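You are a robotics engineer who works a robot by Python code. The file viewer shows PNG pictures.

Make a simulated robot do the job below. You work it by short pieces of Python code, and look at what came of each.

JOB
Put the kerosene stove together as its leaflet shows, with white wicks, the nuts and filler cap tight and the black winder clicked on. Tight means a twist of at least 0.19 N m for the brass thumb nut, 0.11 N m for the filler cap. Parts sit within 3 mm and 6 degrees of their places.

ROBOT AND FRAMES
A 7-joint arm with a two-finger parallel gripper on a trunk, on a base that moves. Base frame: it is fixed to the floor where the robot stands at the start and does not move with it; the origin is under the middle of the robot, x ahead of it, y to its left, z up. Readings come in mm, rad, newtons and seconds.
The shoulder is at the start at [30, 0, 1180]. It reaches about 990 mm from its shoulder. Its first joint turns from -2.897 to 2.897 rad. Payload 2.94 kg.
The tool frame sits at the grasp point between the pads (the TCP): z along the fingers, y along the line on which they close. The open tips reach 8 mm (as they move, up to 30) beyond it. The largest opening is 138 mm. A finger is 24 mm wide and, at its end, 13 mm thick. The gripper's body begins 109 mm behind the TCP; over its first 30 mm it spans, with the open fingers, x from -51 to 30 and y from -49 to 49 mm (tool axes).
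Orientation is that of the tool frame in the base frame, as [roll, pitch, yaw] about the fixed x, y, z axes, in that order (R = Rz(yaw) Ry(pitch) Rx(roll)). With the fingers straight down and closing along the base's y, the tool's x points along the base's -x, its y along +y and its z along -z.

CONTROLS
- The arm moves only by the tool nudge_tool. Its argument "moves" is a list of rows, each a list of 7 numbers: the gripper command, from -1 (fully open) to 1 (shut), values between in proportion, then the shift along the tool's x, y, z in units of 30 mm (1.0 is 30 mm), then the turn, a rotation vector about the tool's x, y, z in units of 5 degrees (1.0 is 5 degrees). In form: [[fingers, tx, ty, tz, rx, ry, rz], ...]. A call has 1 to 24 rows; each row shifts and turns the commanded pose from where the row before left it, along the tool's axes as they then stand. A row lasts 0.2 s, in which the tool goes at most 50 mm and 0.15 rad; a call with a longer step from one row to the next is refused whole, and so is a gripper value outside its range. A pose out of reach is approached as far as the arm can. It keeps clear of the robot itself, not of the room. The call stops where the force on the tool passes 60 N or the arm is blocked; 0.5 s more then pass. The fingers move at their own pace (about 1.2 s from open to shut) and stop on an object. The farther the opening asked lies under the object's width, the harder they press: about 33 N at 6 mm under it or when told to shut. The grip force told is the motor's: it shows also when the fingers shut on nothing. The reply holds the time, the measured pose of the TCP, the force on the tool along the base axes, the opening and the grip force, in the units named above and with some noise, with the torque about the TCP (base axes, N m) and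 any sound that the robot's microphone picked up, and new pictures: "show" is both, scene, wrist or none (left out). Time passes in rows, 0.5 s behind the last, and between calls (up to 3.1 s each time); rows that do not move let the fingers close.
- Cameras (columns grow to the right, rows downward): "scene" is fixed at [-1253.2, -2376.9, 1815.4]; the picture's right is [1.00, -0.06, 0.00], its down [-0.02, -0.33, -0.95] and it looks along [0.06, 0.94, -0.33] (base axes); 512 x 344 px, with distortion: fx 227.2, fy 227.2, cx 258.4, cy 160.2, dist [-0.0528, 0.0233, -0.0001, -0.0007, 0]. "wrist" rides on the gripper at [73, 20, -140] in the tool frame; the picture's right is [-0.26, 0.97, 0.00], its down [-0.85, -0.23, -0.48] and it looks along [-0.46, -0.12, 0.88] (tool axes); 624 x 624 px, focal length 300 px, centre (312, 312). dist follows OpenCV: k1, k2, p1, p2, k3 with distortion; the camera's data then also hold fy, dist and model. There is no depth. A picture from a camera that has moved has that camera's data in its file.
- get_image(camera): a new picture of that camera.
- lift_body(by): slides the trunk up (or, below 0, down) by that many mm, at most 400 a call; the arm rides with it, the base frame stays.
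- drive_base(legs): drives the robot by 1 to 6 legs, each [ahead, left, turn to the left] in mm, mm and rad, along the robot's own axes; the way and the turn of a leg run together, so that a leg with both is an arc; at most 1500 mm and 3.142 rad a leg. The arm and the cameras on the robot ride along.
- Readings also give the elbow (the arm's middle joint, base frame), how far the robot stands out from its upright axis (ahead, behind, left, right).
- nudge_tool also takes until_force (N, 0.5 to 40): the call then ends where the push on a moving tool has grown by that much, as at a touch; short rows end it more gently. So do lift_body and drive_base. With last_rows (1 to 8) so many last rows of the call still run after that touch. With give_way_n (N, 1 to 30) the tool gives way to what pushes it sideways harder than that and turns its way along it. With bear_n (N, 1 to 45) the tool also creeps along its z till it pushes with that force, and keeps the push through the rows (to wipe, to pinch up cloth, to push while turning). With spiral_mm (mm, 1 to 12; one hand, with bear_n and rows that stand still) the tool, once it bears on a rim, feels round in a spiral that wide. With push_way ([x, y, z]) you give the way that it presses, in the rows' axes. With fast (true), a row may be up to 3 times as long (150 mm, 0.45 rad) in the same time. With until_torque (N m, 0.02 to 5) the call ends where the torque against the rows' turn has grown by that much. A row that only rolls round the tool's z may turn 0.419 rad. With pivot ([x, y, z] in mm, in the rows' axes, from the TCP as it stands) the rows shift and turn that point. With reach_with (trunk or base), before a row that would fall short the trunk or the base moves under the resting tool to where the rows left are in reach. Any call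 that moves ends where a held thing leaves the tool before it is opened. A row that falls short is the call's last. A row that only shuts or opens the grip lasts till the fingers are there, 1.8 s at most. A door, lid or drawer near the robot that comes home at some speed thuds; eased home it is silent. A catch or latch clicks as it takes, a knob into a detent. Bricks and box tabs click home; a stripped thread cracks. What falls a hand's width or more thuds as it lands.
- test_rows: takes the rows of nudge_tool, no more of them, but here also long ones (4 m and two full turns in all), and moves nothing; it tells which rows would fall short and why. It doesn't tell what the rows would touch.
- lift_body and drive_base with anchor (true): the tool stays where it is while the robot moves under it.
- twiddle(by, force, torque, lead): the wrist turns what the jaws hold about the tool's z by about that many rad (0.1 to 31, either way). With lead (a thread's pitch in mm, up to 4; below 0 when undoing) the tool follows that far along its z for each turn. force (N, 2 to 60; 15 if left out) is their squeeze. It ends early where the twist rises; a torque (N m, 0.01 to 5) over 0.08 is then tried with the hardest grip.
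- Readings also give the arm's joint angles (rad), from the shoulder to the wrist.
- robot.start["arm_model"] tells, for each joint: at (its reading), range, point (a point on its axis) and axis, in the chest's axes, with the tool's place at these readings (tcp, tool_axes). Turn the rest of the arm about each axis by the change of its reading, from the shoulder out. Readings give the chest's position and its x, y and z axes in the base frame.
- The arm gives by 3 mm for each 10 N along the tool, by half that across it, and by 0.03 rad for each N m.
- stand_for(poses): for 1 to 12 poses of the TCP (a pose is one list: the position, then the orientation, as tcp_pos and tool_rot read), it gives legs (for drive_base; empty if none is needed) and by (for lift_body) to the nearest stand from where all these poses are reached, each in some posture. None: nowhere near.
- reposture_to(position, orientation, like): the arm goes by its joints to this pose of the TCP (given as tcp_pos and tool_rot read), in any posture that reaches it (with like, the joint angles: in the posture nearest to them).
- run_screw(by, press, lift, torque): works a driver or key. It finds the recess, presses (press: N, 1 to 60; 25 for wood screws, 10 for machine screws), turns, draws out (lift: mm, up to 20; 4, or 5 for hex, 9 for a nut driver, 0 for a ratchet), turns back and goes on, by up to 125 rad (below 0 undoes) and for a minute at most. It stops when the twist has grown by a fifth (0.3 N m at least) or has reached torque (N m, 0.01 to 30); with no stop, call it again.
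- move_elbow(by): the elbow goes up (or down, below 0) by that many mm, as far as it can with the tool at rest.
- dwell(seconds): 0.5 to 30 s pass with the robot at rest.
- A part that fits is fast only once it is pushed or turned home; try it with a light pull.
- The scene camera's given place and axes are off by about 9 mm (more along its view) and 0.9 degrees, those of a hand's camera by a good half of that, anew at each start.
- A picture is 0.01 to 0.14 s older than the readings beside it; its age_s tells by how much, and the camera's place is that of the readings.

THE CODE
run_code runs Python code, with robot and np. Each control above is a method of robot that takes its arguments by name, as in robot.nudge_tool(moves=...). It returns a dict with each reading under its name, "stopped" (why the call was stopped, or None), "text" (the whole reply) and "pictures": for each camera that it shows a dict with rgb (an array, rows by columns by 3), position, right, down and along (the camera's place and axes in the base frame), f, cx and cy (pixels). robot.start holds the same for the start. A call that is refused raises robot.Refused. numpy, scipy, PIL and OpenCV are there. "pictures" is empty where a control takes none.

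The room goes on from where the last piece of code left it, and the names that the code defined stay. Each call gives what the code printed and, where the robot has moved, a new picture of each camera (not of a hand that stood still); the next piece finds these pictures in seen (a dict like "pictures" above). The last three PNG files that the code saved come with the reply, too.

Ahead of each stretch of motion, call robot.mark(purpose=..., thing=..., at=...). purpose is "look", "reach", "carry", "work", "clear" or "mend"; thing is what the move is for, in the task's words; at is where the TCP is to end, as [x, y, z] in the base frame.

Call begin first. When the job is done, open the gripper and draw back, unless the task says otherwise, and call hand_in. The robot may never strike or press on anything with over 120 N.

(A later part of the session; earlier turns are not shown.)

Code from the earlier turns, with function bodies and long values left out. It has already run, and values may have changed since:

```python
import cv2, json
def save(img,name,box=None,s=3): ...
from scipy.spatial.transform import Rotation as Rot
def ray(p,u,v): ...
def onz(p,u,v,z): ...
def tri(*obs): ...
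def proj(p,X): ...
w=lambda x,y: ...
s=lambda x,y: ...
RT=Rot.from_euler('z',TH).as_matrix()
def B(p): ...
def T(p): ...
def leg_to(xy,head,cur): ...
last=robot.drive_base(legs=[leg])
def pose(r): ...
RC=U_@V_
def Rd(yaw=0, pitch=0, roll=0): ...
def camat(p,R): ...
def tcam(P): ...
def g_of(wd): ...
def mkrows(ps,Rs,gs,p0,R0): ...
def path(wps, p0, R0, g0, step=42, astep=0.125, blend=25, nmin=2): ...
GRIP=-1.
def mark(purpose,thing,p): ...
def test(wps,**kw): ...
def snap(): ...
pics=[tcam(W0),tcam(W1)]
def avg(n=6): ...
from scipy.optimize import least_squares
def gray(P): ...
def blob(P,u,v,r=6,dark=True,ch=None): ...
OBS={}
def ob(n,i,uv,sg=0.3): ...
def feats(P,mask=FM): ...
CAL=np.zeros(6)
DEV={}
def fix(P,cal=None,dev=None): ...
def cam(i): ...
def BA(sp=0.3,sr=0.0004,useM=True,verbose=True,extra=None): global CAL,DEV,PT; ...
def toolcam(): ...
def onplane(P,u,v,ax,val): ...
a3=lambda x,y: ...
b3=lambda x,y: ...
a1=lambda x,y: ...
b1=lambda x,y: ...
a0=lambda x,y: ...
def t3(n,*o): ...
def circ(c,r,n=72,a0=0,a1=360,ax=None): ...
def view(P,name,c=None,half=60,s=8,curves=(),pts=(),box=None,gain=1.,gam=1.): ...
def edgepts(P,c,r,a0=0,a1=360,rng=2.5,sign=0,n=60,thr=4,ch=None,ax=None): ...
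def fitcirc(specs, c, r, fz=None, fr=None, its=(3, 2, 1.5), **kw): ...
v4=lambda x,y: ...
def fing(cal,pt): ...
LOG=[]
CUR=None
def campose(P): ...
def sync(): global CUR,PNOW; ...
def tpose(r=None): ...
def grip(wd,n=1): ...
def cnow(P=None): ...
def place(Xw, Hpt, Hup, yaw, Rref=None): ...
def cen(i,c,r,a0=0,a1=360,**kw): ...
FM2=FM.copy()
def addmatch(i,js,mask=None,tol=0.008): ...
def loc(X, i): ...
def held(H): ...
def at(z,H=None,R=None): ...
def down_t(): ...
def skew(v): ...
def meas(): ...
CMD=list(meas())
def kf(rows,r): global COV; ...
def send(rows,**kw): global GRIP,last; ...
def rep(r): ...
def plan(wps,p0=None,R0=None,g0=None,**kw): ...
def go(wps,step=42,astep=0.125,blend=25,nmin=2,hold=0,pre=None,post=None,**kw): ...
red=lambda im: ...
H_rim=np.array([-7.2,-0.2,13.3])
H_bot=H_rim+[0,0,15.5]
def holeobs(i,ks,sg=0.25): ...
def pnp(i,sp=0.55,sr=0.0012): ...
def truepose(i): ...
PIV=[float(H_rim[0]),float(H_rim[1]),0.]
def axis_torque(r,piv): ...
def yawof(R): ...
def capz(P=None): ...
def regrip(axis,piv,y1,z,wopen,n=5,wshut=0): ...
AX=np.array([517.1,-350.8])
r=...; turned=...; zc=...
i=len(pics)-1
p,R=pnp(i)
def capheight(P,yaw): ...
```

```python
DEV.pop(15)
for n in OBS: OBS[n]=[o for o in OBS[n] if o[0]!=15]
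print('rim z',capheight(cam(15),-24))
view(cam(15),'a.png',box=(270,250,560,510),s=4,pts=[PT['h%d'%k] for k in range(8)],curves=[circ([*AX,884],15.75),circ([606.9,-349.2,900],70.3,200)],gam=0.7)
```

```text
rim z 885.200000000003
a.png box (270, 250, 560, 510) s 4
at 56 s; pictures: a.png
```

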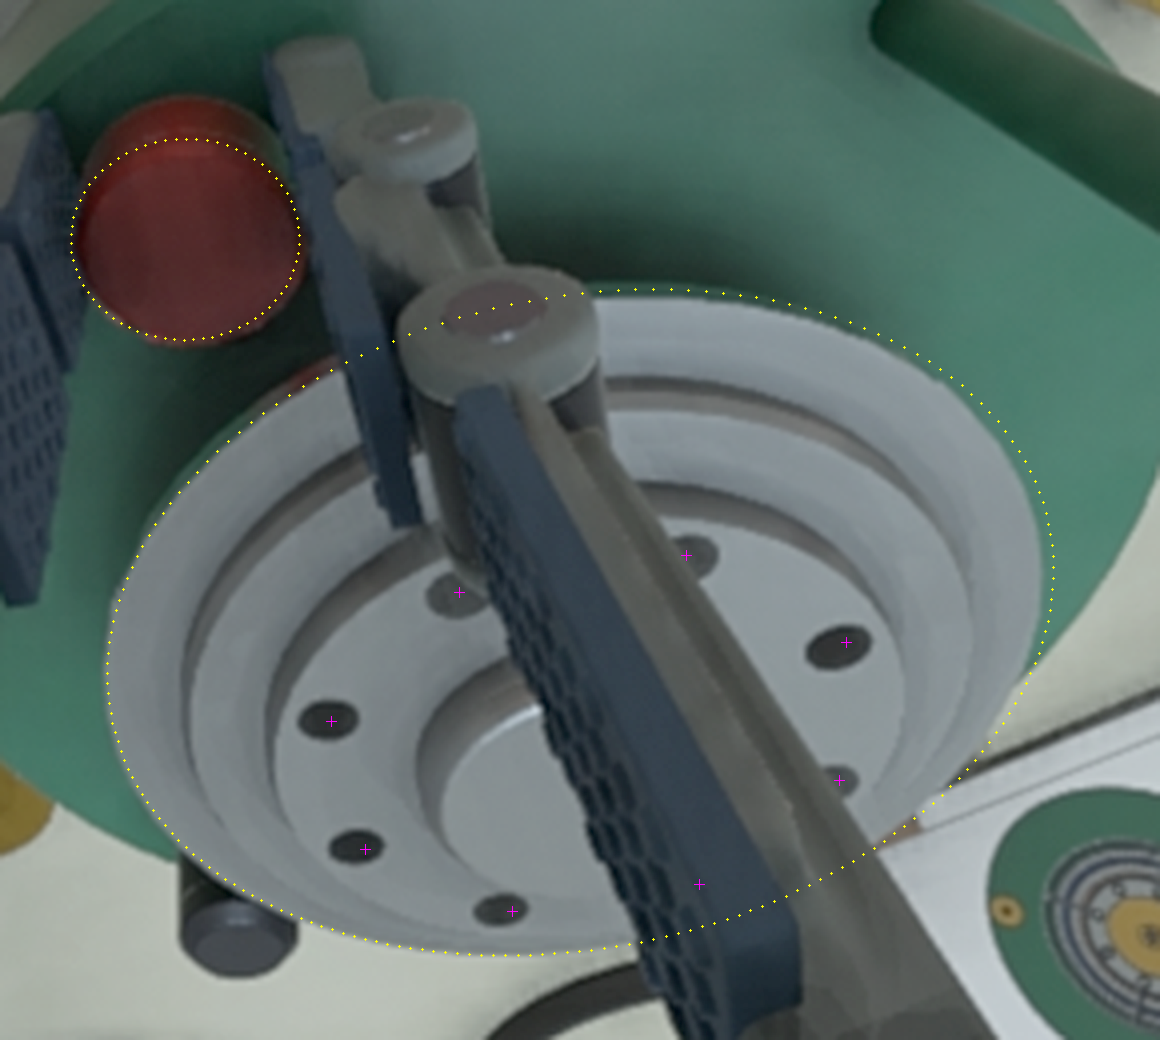

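```python
def stroke(axis,piv,y1,dz,tq,n=7,**kw):
    p,R=CMD;y0=yawof(R);ys=np.linspace(y0,y1,n+1)[1:];Rs=[Rd(y) for y in ys]
    ps=[np.array([axis[0],axis[1],p[2]+dz*(k+1)/n])-Q@np.array(piv) for k,Q in enumerate(Rs)]
    return send(mkrows(ps,Rs,[GRIP]*n,p,R),until_torque=tq,**kw)
CMD[0][2]-=1.3;zc=897.
for k in range(4):
    regrip(AX,PIV,27,zc,37.5,n=7)
    r=stroke(AX,PIV,-26,-0.6,0.15)
    turned+=27-yawof(meas()[1]);zc-=0.4
    print('== turned',turned,'T',axis_torque(r,PIV),'rim z',capheight(cnow(),yawof(CUR[1])))
    if r['stopped']: break
```

```text
t 58.6 p [ 510.5  -353.33  896.92] yaw 26.8 z [    2     3 -1000] F [-0.   -0.81  0.3 ] M [-0.03 -0.01  0.02] w 31.3 33.0 q [-0.47  0.51 -0.46  2.33  0.58  0.41 -0.95]
   err mm [-0.1   0.56 -0.08] mrad [ 2.72 -2.22 -3.73]
t 60.5 p [ 510.77 -346.85  897.05] yaw -26.4 z [    5     4 -1000] F [-1.29  0.16  1.3 ] M [ 0.05 -0.02 -0.02] w 31.3 32.7 q [-0.68  0.57 -0.68  2.33  0.83  0.48 -0.23]
   err mm [0.05 0.61 0.7 ] mrad [ 3.62 -4.94 -7.07]
== turned 254.1507905469873 T -0.01668770419498939 rim z 885.400000000003
t 63.4 p [ 510.18 -353.23  896.05] yaw 27.1 z [    4     0 -1000] F [ 0.16  0.48 -0.2 ] M [ 0.05 -0.01  0.03] w 32.1 32.9 q [-0.48  0.51 -0.46  2.33  0.59  0.4  -0.97]
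   err mm [-0.41  0.66 -0.55] mrad [-0.43 -3.71  2.  ]
t 65.2 p [ 510.05 -347.84  895.11] yaw -25.9 z [   -1    -1 -1000] F [-0.85  3.14  0.1 ] M [-0.06  0.03  0.03] w 32.1 33.0 q [-0.67  0.57 -0.66  2.33  0.81  0.47 -0.21]
   err mm [-0.67 -0.37 -0.73] mrad [-1.3   0.89  1.28]
== turned 307.07728590710724 T 0.012759302970486514 rim z 884.9000000000029
t 68.1 p [ 509.25 -354.44  897.64] yaw 27.0 z [   -4     0 -1000] F [-0.16  1.94 -0.1 ] M [ 0.05 -0.01  0.03] w 32.1 33.2 q [-0.47  0.51 -0.46  2.33  0.57  0.41 -0.95]
   err mm [-1.34 -0.55  1.44] mrad [0.14 4.39 0.57]
t 70.0 p [ 510.16 -347.28  895.84] yaw -26.4 z [   -1     7 -1000] F [-1.65  3.14 -0.4 ] M [-0.02  0.03  0.02] w 32.1 32.9 q [-0.67  0.57 -0.67  2.33  0.82  0.48 -0.22]
   err mm [-0.56  0.18 -0.07] mrad [ 6.62  1.42 -6.14]
== turned 360.42957174082505 T 0.005584611701737869 rim z 884.6000000000029
t 72.9 p [ 510.11 -354.06  896.01] yaw 27.2 z [   -3    -4 -1000] F [-2.17  2.05  0.4 ] M [ 0.07  0.03 -0.01] w 31.6 33.3 q [-0.47  0.51 -0.46  2.33  0.57  0.41 -0.95]
   err mm [-0.48 -0.17  0.21] mrad [-3.82  3.04  4.25]
t 74.7 p [ 509.7  -346.89  895.5 ] yaw -25.8 z [   -6     2 -1000] F [-2.28  3.85  0.2 ] M [0.01 0.14 0.06] w 31.6 32.9 q [-0.69  0.58 -0.68  2.33  0.82  0.49 -0.23]
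   err mm [-1.02  0.58  0.26] mrad [1.63 5.85 3.63]
== turned 413.221272157847 T 0.04293596206139948 rim z 883.9000000000027
at 75 s; pictures: scene, wrist
```

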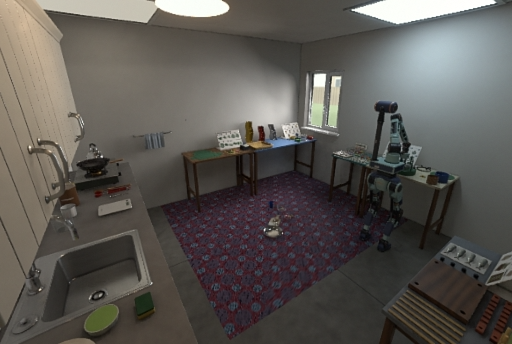

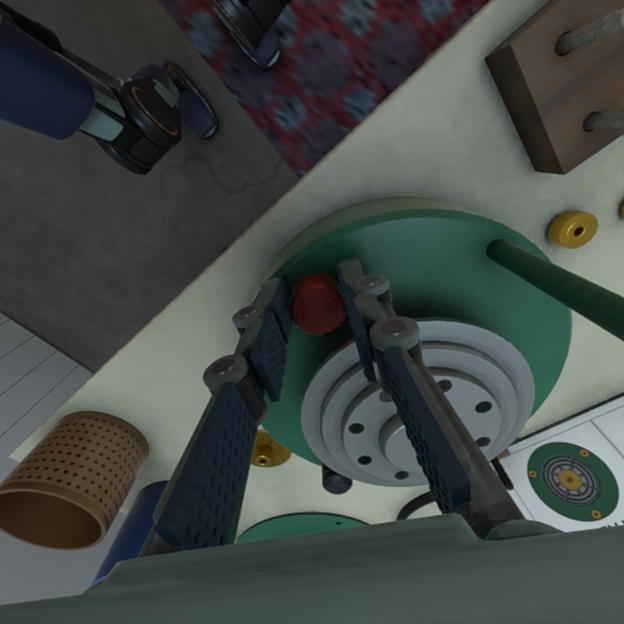

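```python
AX=AX+[-0.3,0.5]
for k in range(4):
    regrip(AX,PIV,27,zc,37.5,n=7)
    r=stroke(AX,PIV,-26,-0.6,0.15)
    turned+=27-yawof(meas()[1]);zc-=0.4
    print('== turned',turned,'T',axis_torque(r,PIV),'rim z',capheight(cnow(),yawof(CUR[1])))
    if r['stopped'] or axis_torque(r,PIV)>0.09: break
```

```text
t 78.0 p [ 509.69 -354.73  895.22] yaw 27.0 z [   -2     0 -1000] F [-1.17  2.17  0.3 ] M [0.06 0.06 0.02] w 31.6 32.7 q [-0.47  0.51 -0.46  2.33  0.58  0.41 -0.96]
   err mm [-0.6  -1.34 -0.18] mrad [-0.33  2.2  -0.17]
t 79.8 p [ 510.   -348.07  894.58] yaw -25.9 z [    0     3 -1000] F [-1.17  2.17  3.2 ] M [0.09 0.13 0.03] w 31.6 32.9 q [-0.68  0.58 -0.67  2.33  0.84  0.48 -0.24]
   err mm [-0.42 -1.11 -0.18] mrad [ 3.35 -0.34  1.52]
== turned 466.1342283808398 T 0.020012203510679342 rim z 886.0000000000032
t 82.7 p [ 509.98 -355.22  894.2 ] yaw 27.0 z [    0     3 -1000] F [-0.74  1.12  0.1 ] M [ 0.03  0.01 -0.01] w 31.6 32.8 q [-0.47  0.52 -0.46  2.33  0.59  0.4  -0.97]
   err mm [-0.32 -1.83 -0.8 ] mrad [ 2.94 -0.08 -0.24]
t 84.5 p [ 510.07 -348.97  894.39] yaw -26.3 z [   -4     4 -1000] F [-0.51  2.72 -0.3 ] M [0.03 0.05 0.06] w 31.6 33.2 q [-0.68  0.58 -0.68  2.33  0.83  0.49 -0.23]
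   err mm [-0.35 -2.01  0.16] mrad [ 3.67  3.64 -4.55]
== turned 519.3952499681881 T 0.044420628520995896 rim z 885.000000000003
t 87.4 p [ 509.67 -355.48  893.75] yaw 26.9 z [    2    -4 -1000] F [-0.55 -0.15 -0.8 ] M [ 0.04 -0.02  0.  ] w 31.9 33.3 q [-0.47  0.52 -0.46  2.33  0.59  0.39 -0.96]
   err mm [-0.62 -2.09 -0.85] mrad [-3.72 -2.46 -1.54]
t 89.2 p [ 510.28 -348.83  892.78] yaw -26.4 z [   -4    -2 -1000] F [-0.83  1.17 -0.3 ] M [-0.13  0.05  0.03] w 31.9 32.8 q [-0.68  0.58 -0.67  2.33  0.83  0.48 -0.22]
   err mm [-0.13 -1.86 -1.06] mrad [-2.25  3.68 -6.49]
== turned 572.7670305640437 T 0.025364382521863554 rim z 882.9000000000025
t 92.2 p [ 509.81 -356.    893.81] yaw 26.9 z [    1     2 -1000] F [-0.38  0.34  0.9 ] M [0.03 0.03 0.04] w 32.0 32.9 q [-0.46  0.52 -0.45  2.33  0.6   0.4  -0.98]
   err mm [-0.48 -2.61 -0.39] mrad [ 2.41 -0.9  -1.29]
t 94.2 p [ 509.94 -348.5   893.32] yaw -26.1 z [    0     4 -1000] F [-2.3   1.21  0.2 ] M [-0.05 -0.02  0.01] w 32.0 32.1 q [-0.68  0.58 -0.68  2.33  0.85  0.48 -0.25]
   err mm [-0.47 -1.54 -0.21] mrad [ 4.32 -0.14 -1.71]
== turned 625.8654283521126 T 0.00999729399509365 rim z 882.7000000000024
at 94 s; pictures: scene, wrist
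```

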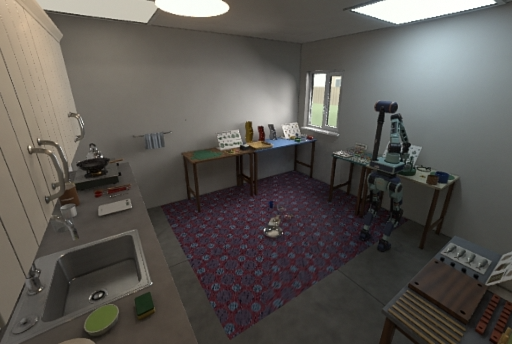

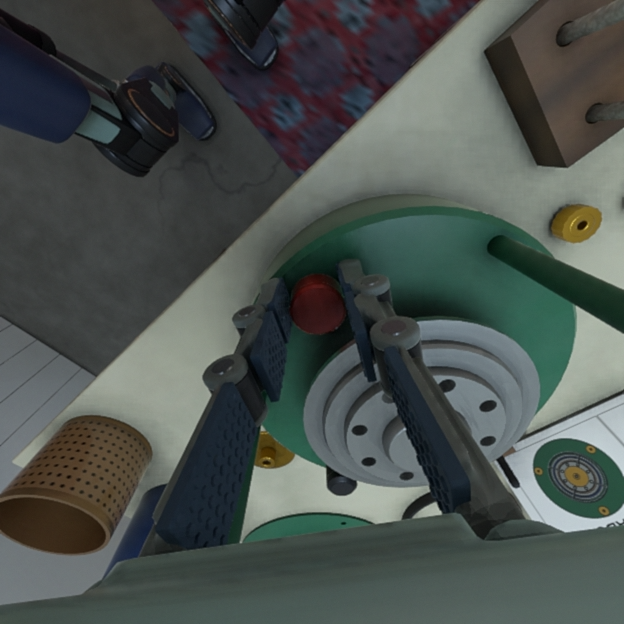

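```python
P=avg(3);i=len(pics)-1;print(i,last['robot x, y, heading'],last['chest position'])
def findholes(P,ks,z=912.2):
    out={}
    for k in ks:
        q=proj(P,PT['h%d'%k]);rr=4.4*299.6/((PT['h%d'%k]-P['position'])@P['along'])
        uv,r_=blob(P,*q,rr*1.15+2.0);out[k]=onz(P,*uv,z);print('  h',k,out[k]-PT['h%d'%k])
    return out
findholes(cam(i),(2,5,6,7));print('before');findholes(cam(15),(2,5,6,7))
for j in (15,i):
    g=pics[j]['rgb'][...,0].astype(float);q=proj(cam(j),[613.8,-193.5,818]);uv,_=blob(pics[j],*q,8,ch=g);print('nut',onz(cam(j),*uv,818))
print(CMD[0]+CMD[1]@PIV,held(np.array(PIV)))
```

```text
16 [305.1, -250.5, 0.517] [306.1, -253.3, 1179.1]
  h 2 [-0.2   0.83 -0.06]
  h 5 [ 0.34  0.98 -0.05]
  h 6 [ 0.43  0.6  -0.12]
  h 7 [0.38 0.68 0.16]
before
  h 2 [ 0.31 -1.26 -0.06]
  h 5 [-1.35 -1.27 -0.05]
  h 6 [-1.23 -0.7  -0.12]
  h 7 [-0.7   0.02  0.16]
nut [ 618.41 -194.85  818.  ]
nut [ 614.99 -191.11  818.  ]
[ 516.72 -350.57  893.49] [ 515.73 -350.25  893.41]
at 94 s; pictures: none, as the robot has not moved
```

```python
def relrot(i,j):
    a,b=feats(pics[i],FM2),feats(pics[j],FM2);ci,cj=fix(pics[i]),fix(pics[j]);A=[];Bq=[]
    for m,n in cv2.BFMatcher().knnMatch(a[1],b[1],k=2):
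        ua,ub=a[0][m.queryIdx],b[0][m.trainIdx]
        if m.distance<0.7*n.distance and np.linalg.norm(ua-ub)<40:
            X=onz(ci,*ua,802.5)
            if X[0]<455: X=onz(ci,*ua,0)
            elif np.hypot(X[0]-607,X[1]+349)<190 or X[0]>800: continue
            A.append(X);Bq.append(ub)
    A=np.array(A);Bq=np.array(Bq);sc=np.array([.001]*3+[1]*3)
    s_=least_squares(lambda y:np.r_[(proj(fix(pics[j],CAL,y*sc),A)-Bq).ravel()/0.3,y[3:]/2],np.zeros(6),loss='cauchy')
    print(i,j,len(A),'extra dev mrad/mm',s_.x,np.median(abs(s_.fun))*.3)
relrot(15,16);relrot(13,14);relrot(11,12);relrot(5,6);relrot(8,9)
for j in (15,16): print(campose(pics[j])[0],yawof(campose(pics[j])[1]),campose(pics[j])[1][:,2]*1000,pics[j]['age_s'])
print(last['tool_rot'],yawof(RT.T@pose(last)[1]))
L_=np.array([np.r_[a,b*1000] for a,b in LOG[3:]]);print(L_.mean(0),L_.std(0))
```

```text
15 16 164 extra dev mrad/mm [ -0.52   1.27 -22.04   2.28   1.19  -1.78] 0.2775924183876839
13 14 244 extra dev mrad/mm [-0.3   1.56  4.84 -0.45  0.14 -1.84] 0.1210939502882411
11 12 16 extra dev mrad/mm [ 1.82  4.41  1.39 -0.27  0.14  0.75] 1.3262077409813742
5 6 258 extra dev mrad/mm [-1.92  2.09 -0.65  0.63 -0.21 -1.32] 0.25828155358576055
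8 9 101 extra dev mrad/mm [-0.17 -0.96 -0.58 -0.68 -0.64 -2.01] 0.2244772012362546
[ 510.63 -346.82  893.02] -24.311227086482027 [   -1.13     0.27 -1000.  ] 0.102
[ 509.35 -346.91  893.43] -26.054787378422393 [  -0.39    4.97 -999.99] 0.108
[3.138, -0.001, -3.076] -26.14202362698048
[  72.88   19.94 -140.52   -1.1     2.4    -0.2 ] [0.9  0.9  0.78 1.31 1.48 1.28]
at 94 s; pictures: none, as the robot has not moved
```

```python
RC=Rot.from_rotvec(L_.mean(0)[3:]/1000).as_matrix()@RC;CAMP=np.array([72.9,19.9,-140.4]);C00=camat(np.zeros(3),np.eye(3));LOG=[];sync();TC=toolcam()
AX=AX+[-0.3,0.2]
for k in range(4):
    regrip(AX,PIV,27,zc,37.5,n=7)
    r=stroke(AX,PIV,-26,-0.6,0.15)
    turned+=27-yawof(meas()[1]);zc-=0.3
    print('== turned',turned,'T',axis_torque(r,PIV),'rim z',capheight(cnow(),yawof(CUR[1])))
    if r['stopped'] or axis_torque(r,PIV)>0.09: break
```

```text
t 97.1 p [ 510.59 -355.43  893.48] yaw 27.1 z [    5    -3 -1000] F [ 0.8  -1.61  0.3 ] M [-0.02 -0.02  0.  ] w 31.3 33.0 q [-0.47  0.52 -0.46  2.33  0.59  0.39 -0.96]
   err mm [ 0.6  -2.24 -0.32] mrad [-3.24 -4.53  1.77]
t 98.9 p [ 509.83 -348.98  893.19] yaw -26.1 z [    0    -2 -1000] F [-1.08  0.73  0.2 ] M [-0.03  0.01 -0.03] w 31.3 32.1 q [-0.68  0.59 -0.68  2.33  0.85  0.48 -0.24]
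   err mm [-0.29 -2.22  0.04] mrad [-1.95  0.11 -1.93]
== turned 678.9763128608018 T -0.031078878345305375 rim z 883.1000000000025
t 101.9 p [ 512.22 -354.74  892.03] yaw 27.2 z [    3    -3 -1000] F [-0.6  -0.23 -1.1 ] M [0.01 0.02 0.  ] w 31.5 33.2 q [-0.47  0.52 -0.46  2.33  0.61  0.39 -0.98]
   err mm [ 2.22 -1.55 -1.47] mrad [-2.82 -2.87  2.84]
t 103.5 p [ 509.94 -350.42  891.51] yaw -7.2 z [    2    -6 -1000] F [ 0.3  -0.29  0.5 ] M [-0.05 -0.01 -0.21] w 31.5 33.0 q [-0.6   0.56 -0.58  2.33  0.75  0.43 -0.49]
   >> stopped in row 6: the torque grew by the amount asked; the commanded pose is now the measured one
== turned 713.1600444707943 T -0.20828972619357564 rim z 882.6000000000024
at 104 s; pictures: scene, wrist
```

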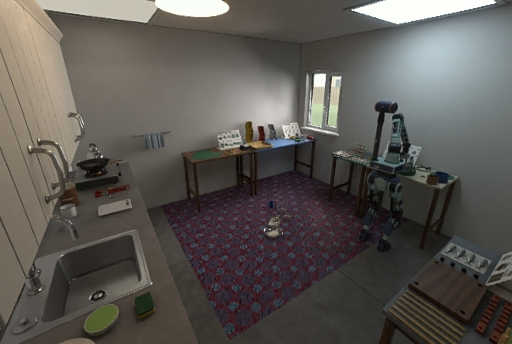

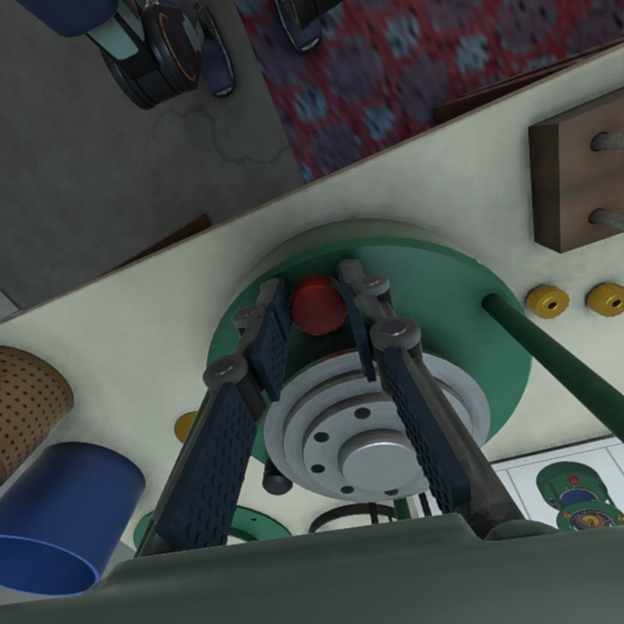

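```python
r=stroke(AX,PIV,yawof(CMD[1])-3.0,0,0.33,n=6)
print('T',axis_torque(r,PIV))
```

```text
t 105.8 p [ 510.02 -349.43  892.28] yaw -9.5 z [   -1    -5 -1000] F [ 1.73 -1.8   0.3 ] M [ 0.03 -0.03  0.16] w 31.5 32.6 q [-0.61  0.56 -0.59  2.33  0.75  0.44 -0.45]
   err mm [ 0.57 -0.8   0.76] mrad [-4.99  0.9  11.11]
T 0.17033406156278444
at 106 s; pictures: scene, wrist
```

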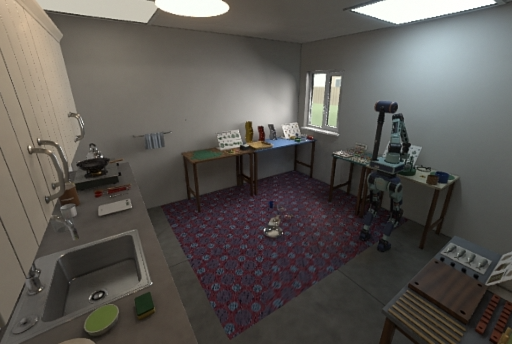

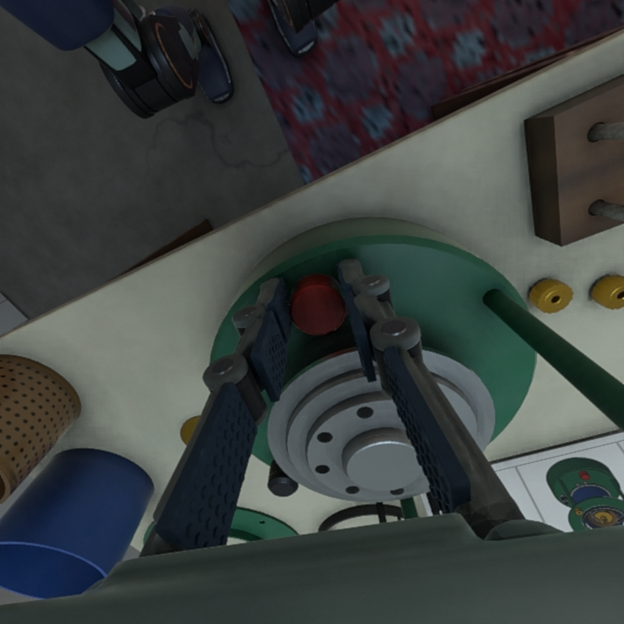

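```python
last=robot.dwell(seconds=0.5);sync();rep(last)
X=BA(sp=0.7,sr=0.002,extra=fing,verbose=False);TC=toolcam()
view(cam(13),'a.png',box=(440,225,624,365),s=6)
view(cam(0),'b.png',box=(440,140,600,270),s=7)
view(cam(1),'c.png',box=(505,45,624,160),s=8)
```

```text
t 106.3 p [ 510.23 -348.9   892.38] yaw -9.5 z [    1    -2 -1000] F [ 1.35 -3.66  1.3 ] M [ 0.19 -0.04  0.17] w 31.5 32.4 q [-0.61  0.56 -0.59  2.33  0.76  0.44 -0.45]
   >> mean force: [3.26, -0.75, 0.11]
cal mrad/mm [-4.77 -4.91  2.83 -0.76  1.42  4.68] +- [1.33 1.44 1.46 0.32 1.05 1.34] median px 0.11645737528740203
a.png box (440, 225, 624, 365) s 6
b.png box (440, 140, 600, 270) s 7
c.png box (505, 45, 624, 160) s 8
at 106 s; pictures: scene, wrist, a.png, b.png, c.png
```

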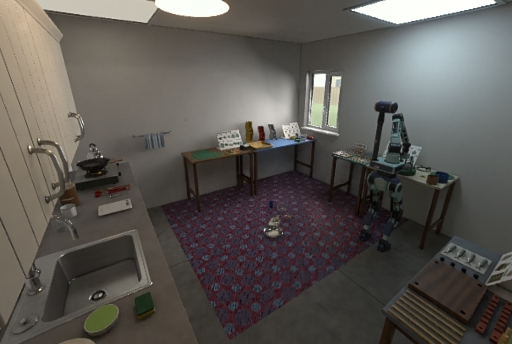

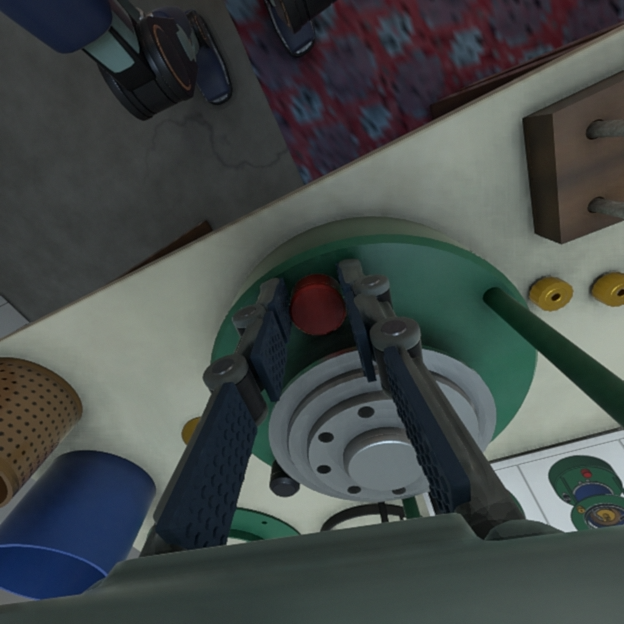

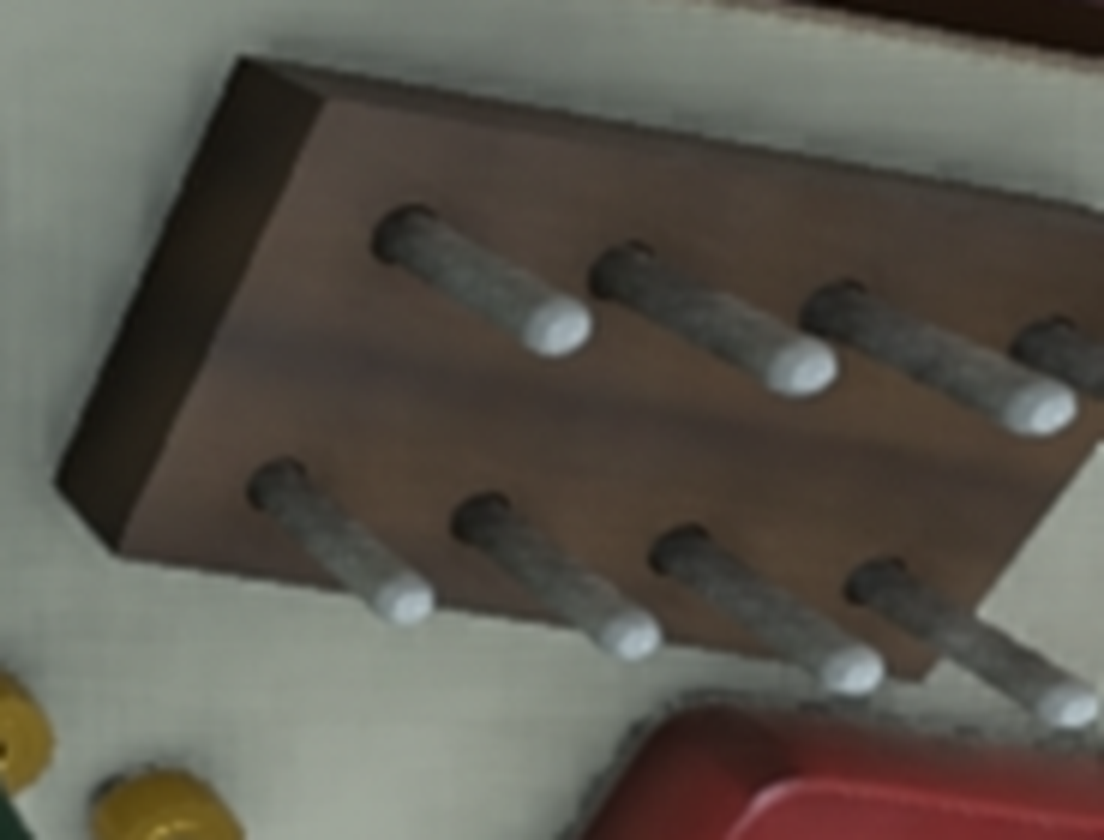

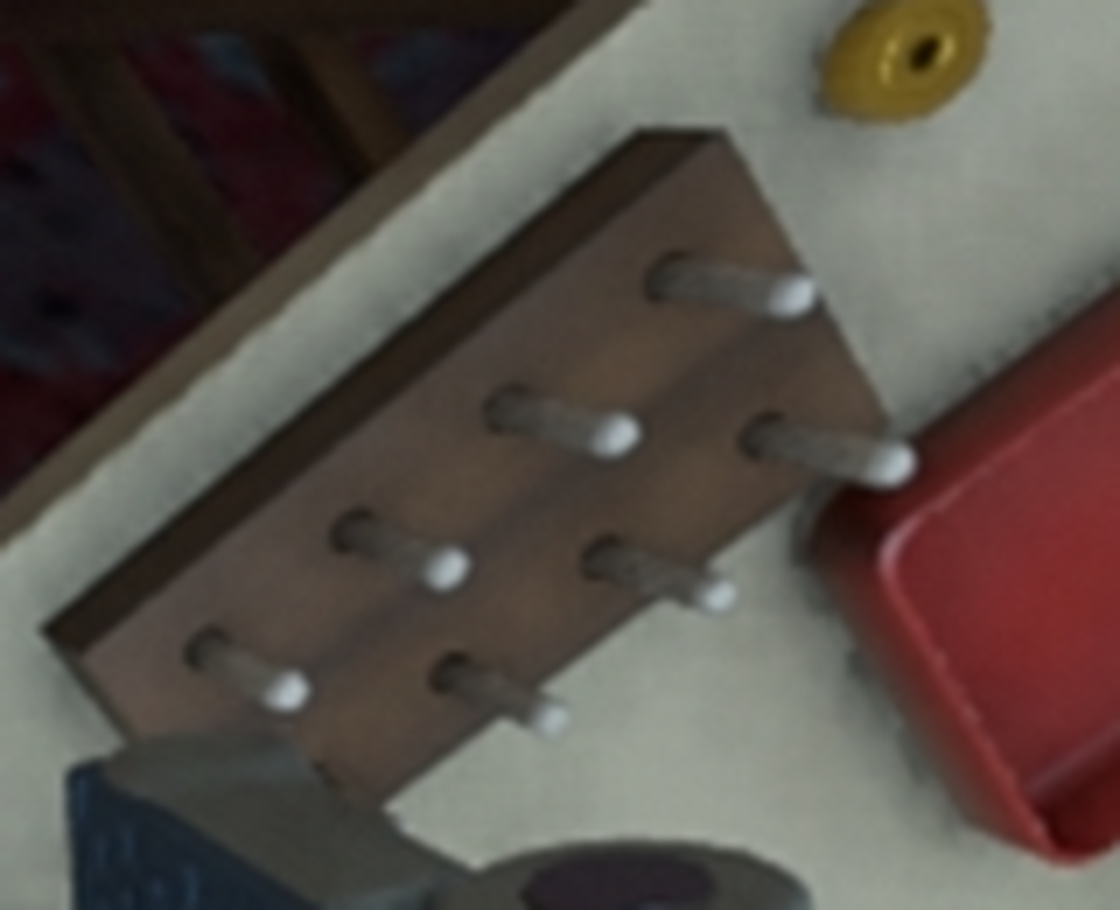

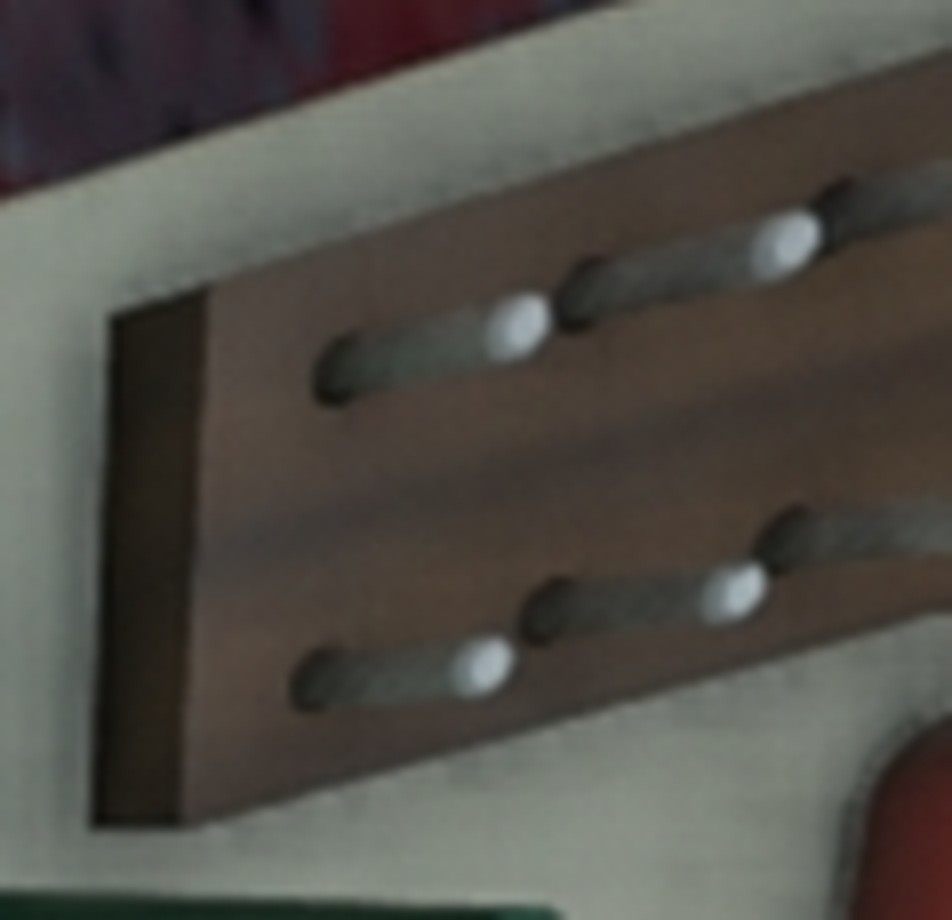

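```python
f13=lambda x,y:(440+x/6,225+y/6);f0=lambda x,y:(440+x/7,140+y/7);f1=lambda x,y:(505+x/8,45+y/8)
for n,xy in dict(wF0=(563,327),wF1=(810,369),wF2=(1049,409),wB0=(409,603),wB1=(636,636),wB2=(858,672),wB3=(1073,708)).items(): ob(n,13,f13(*xy),0.4)
for n,xy in dict(wF0=(290,692),wF1=(450,568),wF2=(620,435),wF3=(797,296),wB1=(552,718),wB2=(717,594),wB3=(896,464)).items(): ob(n,0,f0(*xy),0.4)
for n,xy in dict(wF0=(526,323),wF1=(795,242),wB0=(490,665),wB1=(742,590)).items(): ob(n,1,f1(*xy),0.4)
for n,xy in dict(wB0=(120,129),wB1=(279,75),wB2=(441,20)).items(): ob(n,3,b3(*xy),0.4)
ob('nut1',3,a3(1031,405),0.4);ob('nut1',1,b1(765,580),0.4);ob('nut2',3,a3(1191,420),0.4);ob('nut2',1,b1(890,592),0.4)
ob('rk',13,f13(325,100),0.5);ob('rk',0,f0(78,662),0.7);ob('rk',1,f1(213,287),0.5)
ob('rk2',13,f13(118,556),0.5);ob('rk2',1,f1(186,830),0.5);ob('rk2',3,a3(1003,208),0.7)
ob('rkb',13,f13(243,55),0.5);ob('rkb',0,f0(40,630),0.5);ob('rkb',1,f1(110,316),0.5)
X=BA(sp=0.7,sr=0.002,extra=fing);TC=toolcam()
print(onz(cam(0),*f0(797,296),PT['wF2'][2]))
for xy in [(405,237),(622,271),(835,310),(1045,345),(278,484),(483,517),(682,552),(877,584)]: print(onz(cam(13),*f13(*xy),PT['rk'][2]))
```

```text
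cal mrad/mm [-5.18 -4.87  2.88 -0.79  1.48  4.64] +- [1.3  1.43 1.45 0.32 1.04 1.33] median px 0.11826687655028686
 dev 0 [ 0.28 -0.18 -0.2  -0.18  0.16  0.27]
 dev 1 [-0.39  2.04  1.55  0.62  0.41 -0.04]
 dev 2 [ 1.75 -1.74 -1.94  0.25  0.07 -0.21]
 dev 3 [ 0.57 -1.08  1.43 -0.24 -0.69 -1.12]
 dev 4 [-2.07  1.42 -1.   -0.19 -0.7  -0.52]
 dev 5 [-0.23 -0.68  0.27  0.17 -0.14  0.01]
 dev 6 [-0.2  -0.01 -0.2   0.05 -0.16 -0.04]
 dev 7 [ 1.6  -0.65  0.67  0.86  0.42  0.38]
 dev 8 [ 1.82 -0.18  1.41 -0.13  0.35  0.99]
 dev 9 [-0.35 -1.06  1.26 -0.69 -0.02 -0.02]
 dev 13 [ 0.07 -0.63 -3.74  0.14  0.02  0.46]
 dev 14 [-0.42  1.44  0.24 -0.65  0.27 -0.17]
h0 [ 569.37 -346.81  913.25] [0.12 1.53 0.09 0.11]
h1 [ 582.28 -320.6   913.54] [0.24 1.38 0.17 0.15 0.14 0.1 ]
h2 [ 609.91 -311.54  913.79] [0.13 0.03 0.15 0.54 0.15 0.13]
h3 [ 635.88 -324.49  913.78] [0.13 0.08 0.08 0.22 0.21 0.65 0.06 0.15]
h4 [ 645.17 -352.08  913.63] [0.12 0.12 0.05 0.06 0.21 0.13 0.18 0.12 0.1 ]
h5 [ 632.2  -378.05  913.66] [0.12 0.12 0.06 0.06]
h6 [ 604.59 -387.23  913.73] [0.03 0.13 0.12 0.16]
h7 [ 578.43 -374.54  913.47] [0.22 0.58 0.23 0.02]
winder [ 542.38 -503.51  822.88] [0.14 0.37 0.08]
filler [ 517.29 -351.05  879.14] [0.26 0.58 0.64 0.05 0.1  0.14 0.14 0.28]
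spreader [ 648.36 -539.27  821.01] [0.66 0.32 0.47 0.15]
postL [ 560.19 -255.01 1009.11] [0.27 0.93 0.64]
spindle [ 640.86 -435.72  884.79] [0.36 0.17 0.35]
collar [ 640.23 -435.4   872.84] [0.01 0.14 0.2 ]
sprdisc [ 648.52 -539.21  807.47] [0.18 0.09 0.11 0.08 0.2  0.77 0.12 0.17 0.04 0.75]
cap [ 792.96 -489.43  820.91] [0.01 0.11 0.21 0.34 0.21 0.7 ]
wF0 [ 502.01 -174.46  871.88] [0.14 0.14 0.17]
wF1 [ 502.15 -138.62  872.31] [0.19 0.11 0.24]
wF2 [ 502.23 -102.67  872.22] [0.15 0.21]
wB0 [ 545.94 -174.65  872.27] [0.12 0.34 0.26]
wB1 [ 546.02 -138.51  871.82] [0.15 0.17 0.26 0.26]
wB2 [ 546.15 -102.84  871.93] [0.1  0.17 0.01]
wB3 [546.99 -66.46 871.48] [0.04 0.06]
nut1 [ 614.05 -193.87  819.92] [0.11 0.16]
nut2 [ 631.03 -148.2   819.85] [0.   0.01]
rk [ 484.77 -196.06  834.47] [0.21 0.44 0.53]
rk2 [ 563.98 -195.42  833.76] [0.69 0.41 2.56]
rkb [ 484.76 -195.14  807.61] [0.3  0.27 0.77]
[502.57 -67.11 872.22]
[ 502.55 -174.36  834.47]
[ 502.2  -138.73  834.47]
[ 502.72 -102.58  834.47]
[502.7  -66.57 834.47]
[ 545.94 -174.82  834.47]
[ 546.14 -138.57  834.47]
[ 546.86 -102.41  834.47]
[547.17 -66.53 834.47]
at 106 s; pictures: none, as the robot has not moved
```

```python
R0_=Rd(0)
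p=CMD[0].copy()
mark('clear','filler cap',p+[-4,0,60])
go([(p+[-1,0,30],CMD[1],g_of(40)),(p+[-4,0,62],Rd(-4),g_of(40))],pre=38,step=30)
WK=[np.array([u,v,872.]) for v in (-174.5,-138.6,-102.7,-66.7) for u in (502.2,546.2)]
mark('reach','white wick 1',WK[0]+[0,0,11])
go([([500,-290,965],R0_,g_of(30)),(WK[0]+[0,-8,75],R0_,g_of(20)),(WK[0]+[0,0,45],R0_,g_of(18))])
P=avg(4);i=len(pics)-1;print(i)
view(cam(i),'a.png',box=(250,190,470,370),s=5,pts=WK)
```

```text
t 108.0 p [ 504.99 -348.68  954.87] yaw -3.8 z [   -1    -1 -1000] F [ 0.31 -0.06 -0.1 ] M [ 0.   -0.01 -0.01] w 39.4 0.0 q [-0.77  0.39 -0.77  2.33  0.5   0.58 -0.33]
   err mm [-0.74  0.36  0.97] mrad [-0.78  1.36  2.99]
t 110.2 p [ 502.85 -174.94  918.18] yaw -0.1 z [   -2     1 -1000] F [ 0.37 -0.56  0.4 ] M [ 0.02 -0.02 -0.02] w 18.1 0.0 q [-1.07  0.56 -0.62  2.18  0.62  0.57 -0.01]
   err mm [ 0.65 -0.44  1.18] mrad [ 0.91  2.31 -1.62]
17
a.png box (250, 190, 470, 370) s 5
at 110 s; pictures: scene, wrist, a.png
```

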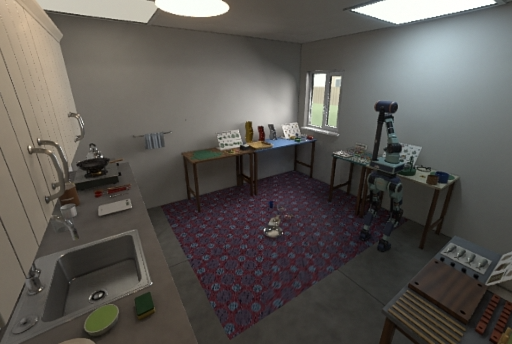

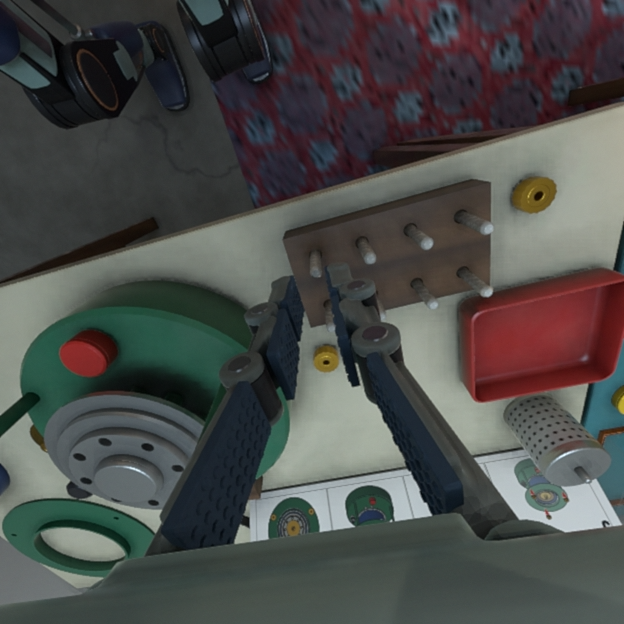

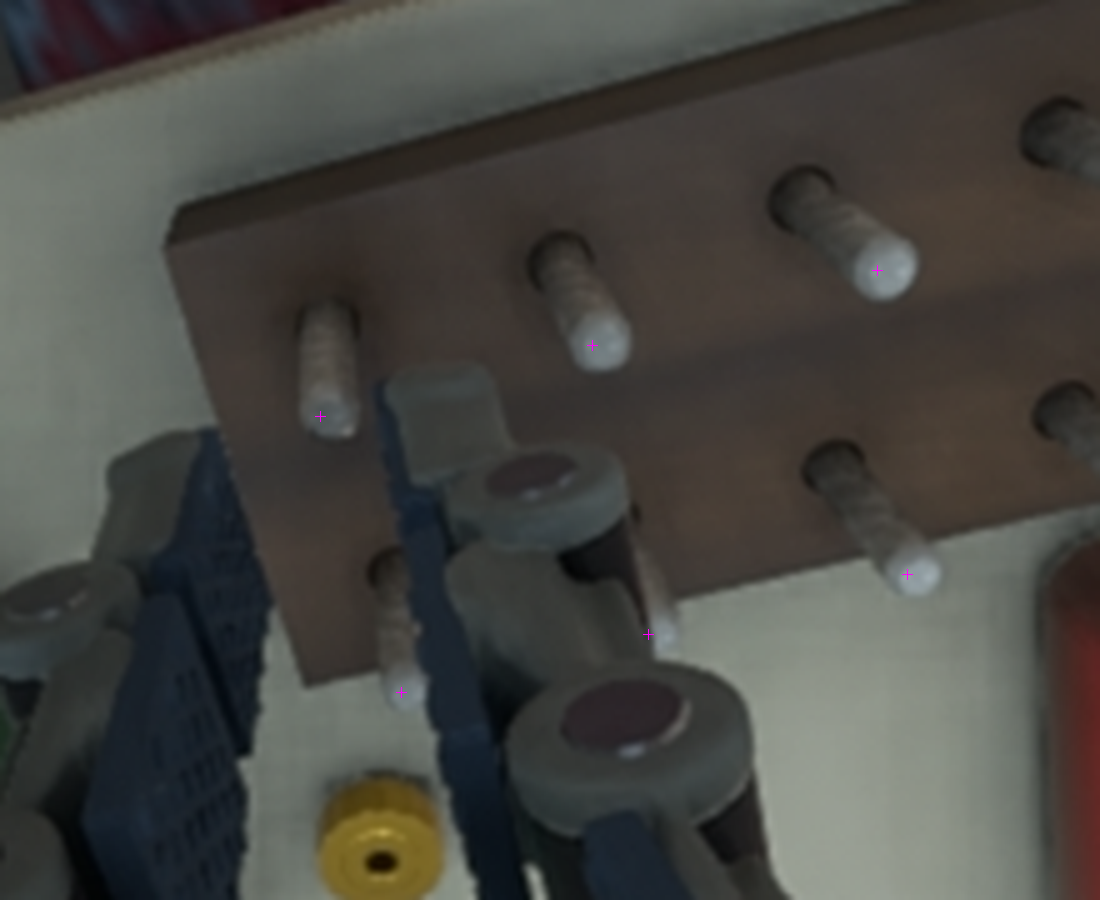

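```python
a17=lambda x,y:(250+x/5,190+y/5)
for n,xy in dict(wF0=(333,415),wF1=(604,345),wF2=(889,269),wB2=(917,574)).items(): ob(n,17,a17(*xy),0.4)
ob('nut2',17,a17(381,861),0.3);ob('rk',17,a17(165,250),0.5);ob('rk2',17,a17(305,688),0.5)
p,R=pnp(17,sp=0.9,sr=0.004);print('true',p,'cmd',CMD[0])
print('tips',onplane(TC,*a17(378,388),0,12),onplane(TC,*a17(218,428),0,12))
BIAS=p-CMD[0];BIAS[2]=0
go([(WK[0]-BIAS+[0,0,11.5],R0_,g_of(18))],step=14,post=0)
P=avg(4);i=len(pics)-1;print(i)
view(cam(i),'a.png',box=(270,230,370,330),s=10,pts=WK,gam=0.7,curves=[circ(WK[0],3.5),circ(WK[0]-[0,0,37.5],4.3)])
```

```text
pnp 17 [-1.54 -6.18  3.17 -1.54 -1.45  0.25] res [ -0.3  -1.6   0.   -0.3   0.2   1.2  -1.3  -0.8 161.7   6.1  -2.1   0.5   0.1  -1.7]
true [ 502.11 -176.05  919.4 ] cmd [ 502.46 -174.62  917.42]
tips [12.    9.62 19.92] [12.   -8.9  20.42]
t 112.4 p [ 502.22 -173.54  884.37] yaw -0.1 z [   -1     0 -1000] F [-0.57 -0.59 -0.1 ] M [-0.01 -0.02 -0.01] w 7.9 33.1 q [-1.    0.64 -0.53  2.18  0.69  0.5  -0.07]
   err mm [-0.33 -0.46  0.87] mrad [ 0.43  1.23 -1.17]
18
a.png box (270, 230, 370, 330) s 10
at 112 s; pictures: scene, wrist, a.png
```

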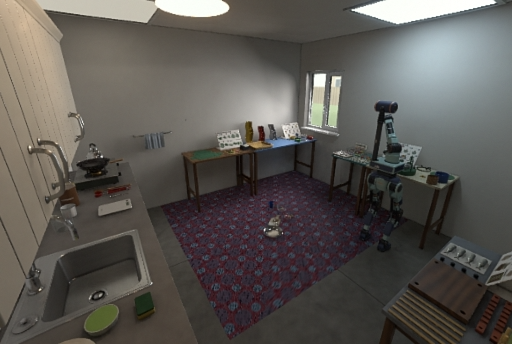

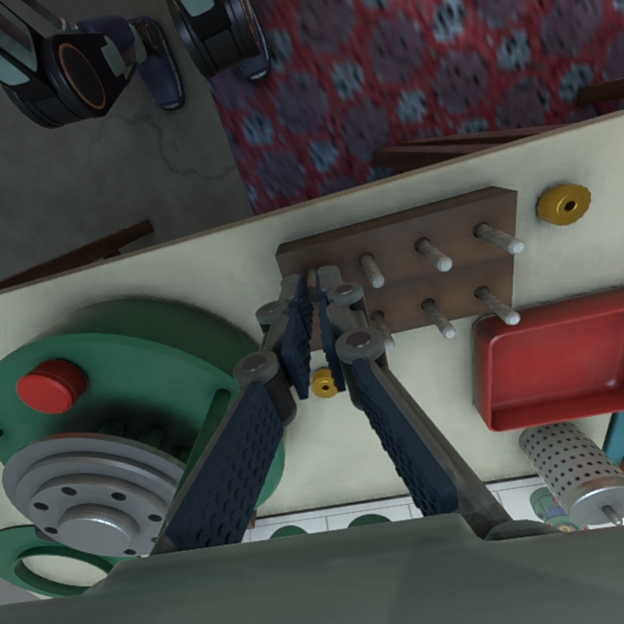

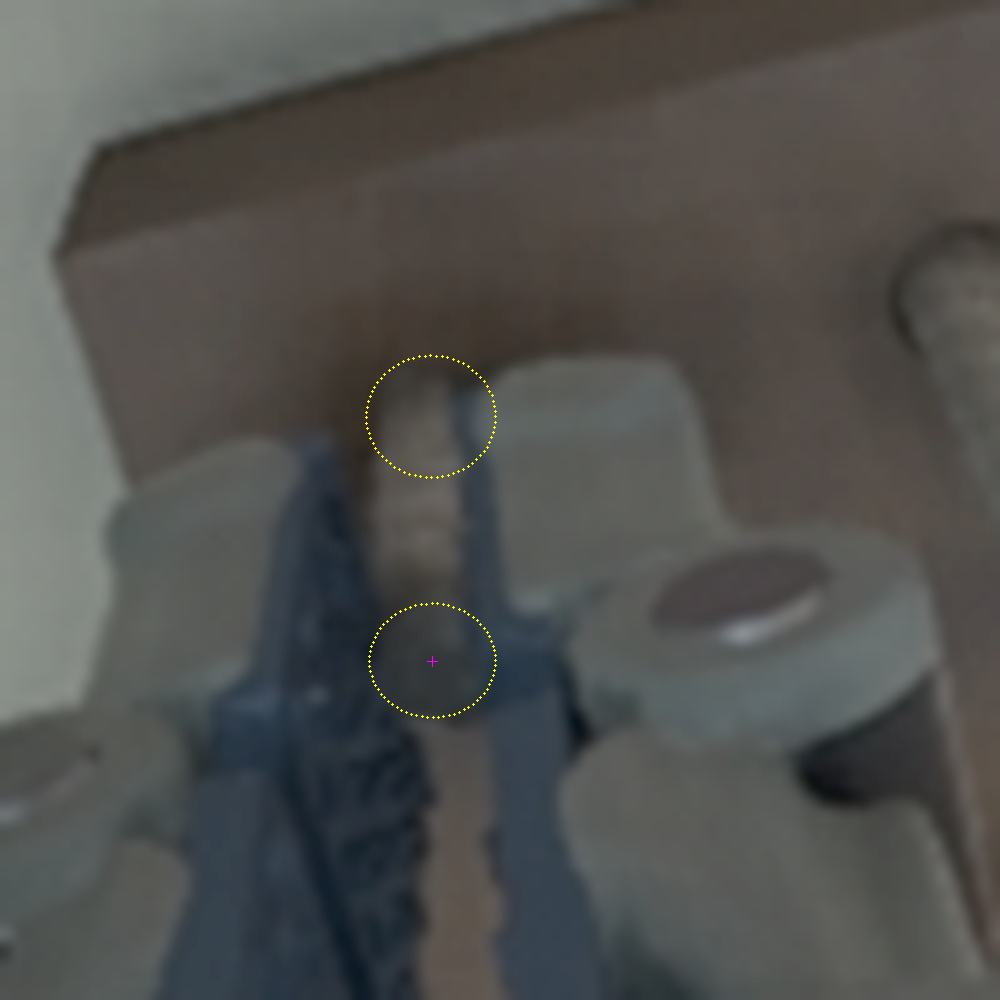

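```python
OBS['nut1'].append([o for o in OBS['nut2'] if o[0]==17][0]);OBS['nut2']=[o for o in OBS['nut2'] if o[0]!=17]
HO=[PT['h%d'%k].copy() for k in range(8)]
def carry_wick(k,n,zh=1008):
    p=CMD[0].copy();h=HO[k]
    mark('carry','white wick %d'%n,[h[0],h[1],948])
    wps=[(p+[0,0,40],R0_,1),(p+[0,0,72],R0_,1),([590,min(p[1],-150)-25,1005],R0_,1),([622,-262,1024],R0_,1),([h[0],h[1],1022],R0_,1),([h[0],h[1],zh],R0_,1)]
    return go(wps,step=36,blend=18)
carry_wick(4,1)
P=avg(4);i=len(pics)-1;print(i)
view(cam(i),'a.png',box=(260,200,380,320),s=9,pts=HO,gam=0.8)
```

```text
t 115.3 p [ 644.31 -352.41 1007.41] yaw -0.0 z [   -1     0 -1000] F [-0.15 -0.26  0.3 ] M [ 0.03  0.01 -0.03] w 7.9 33.1 q [-0.63  0.58 -0.76  1.83  0.49  0.93 -0.36]
   err mm [-0.85 -0.34 -0.59] mrad [ 0.44  1.32 -0.57]
19
a.png box (260, 200, 380, 320) s 9
at 115 s; pictures: scene, wrist, a.png
```

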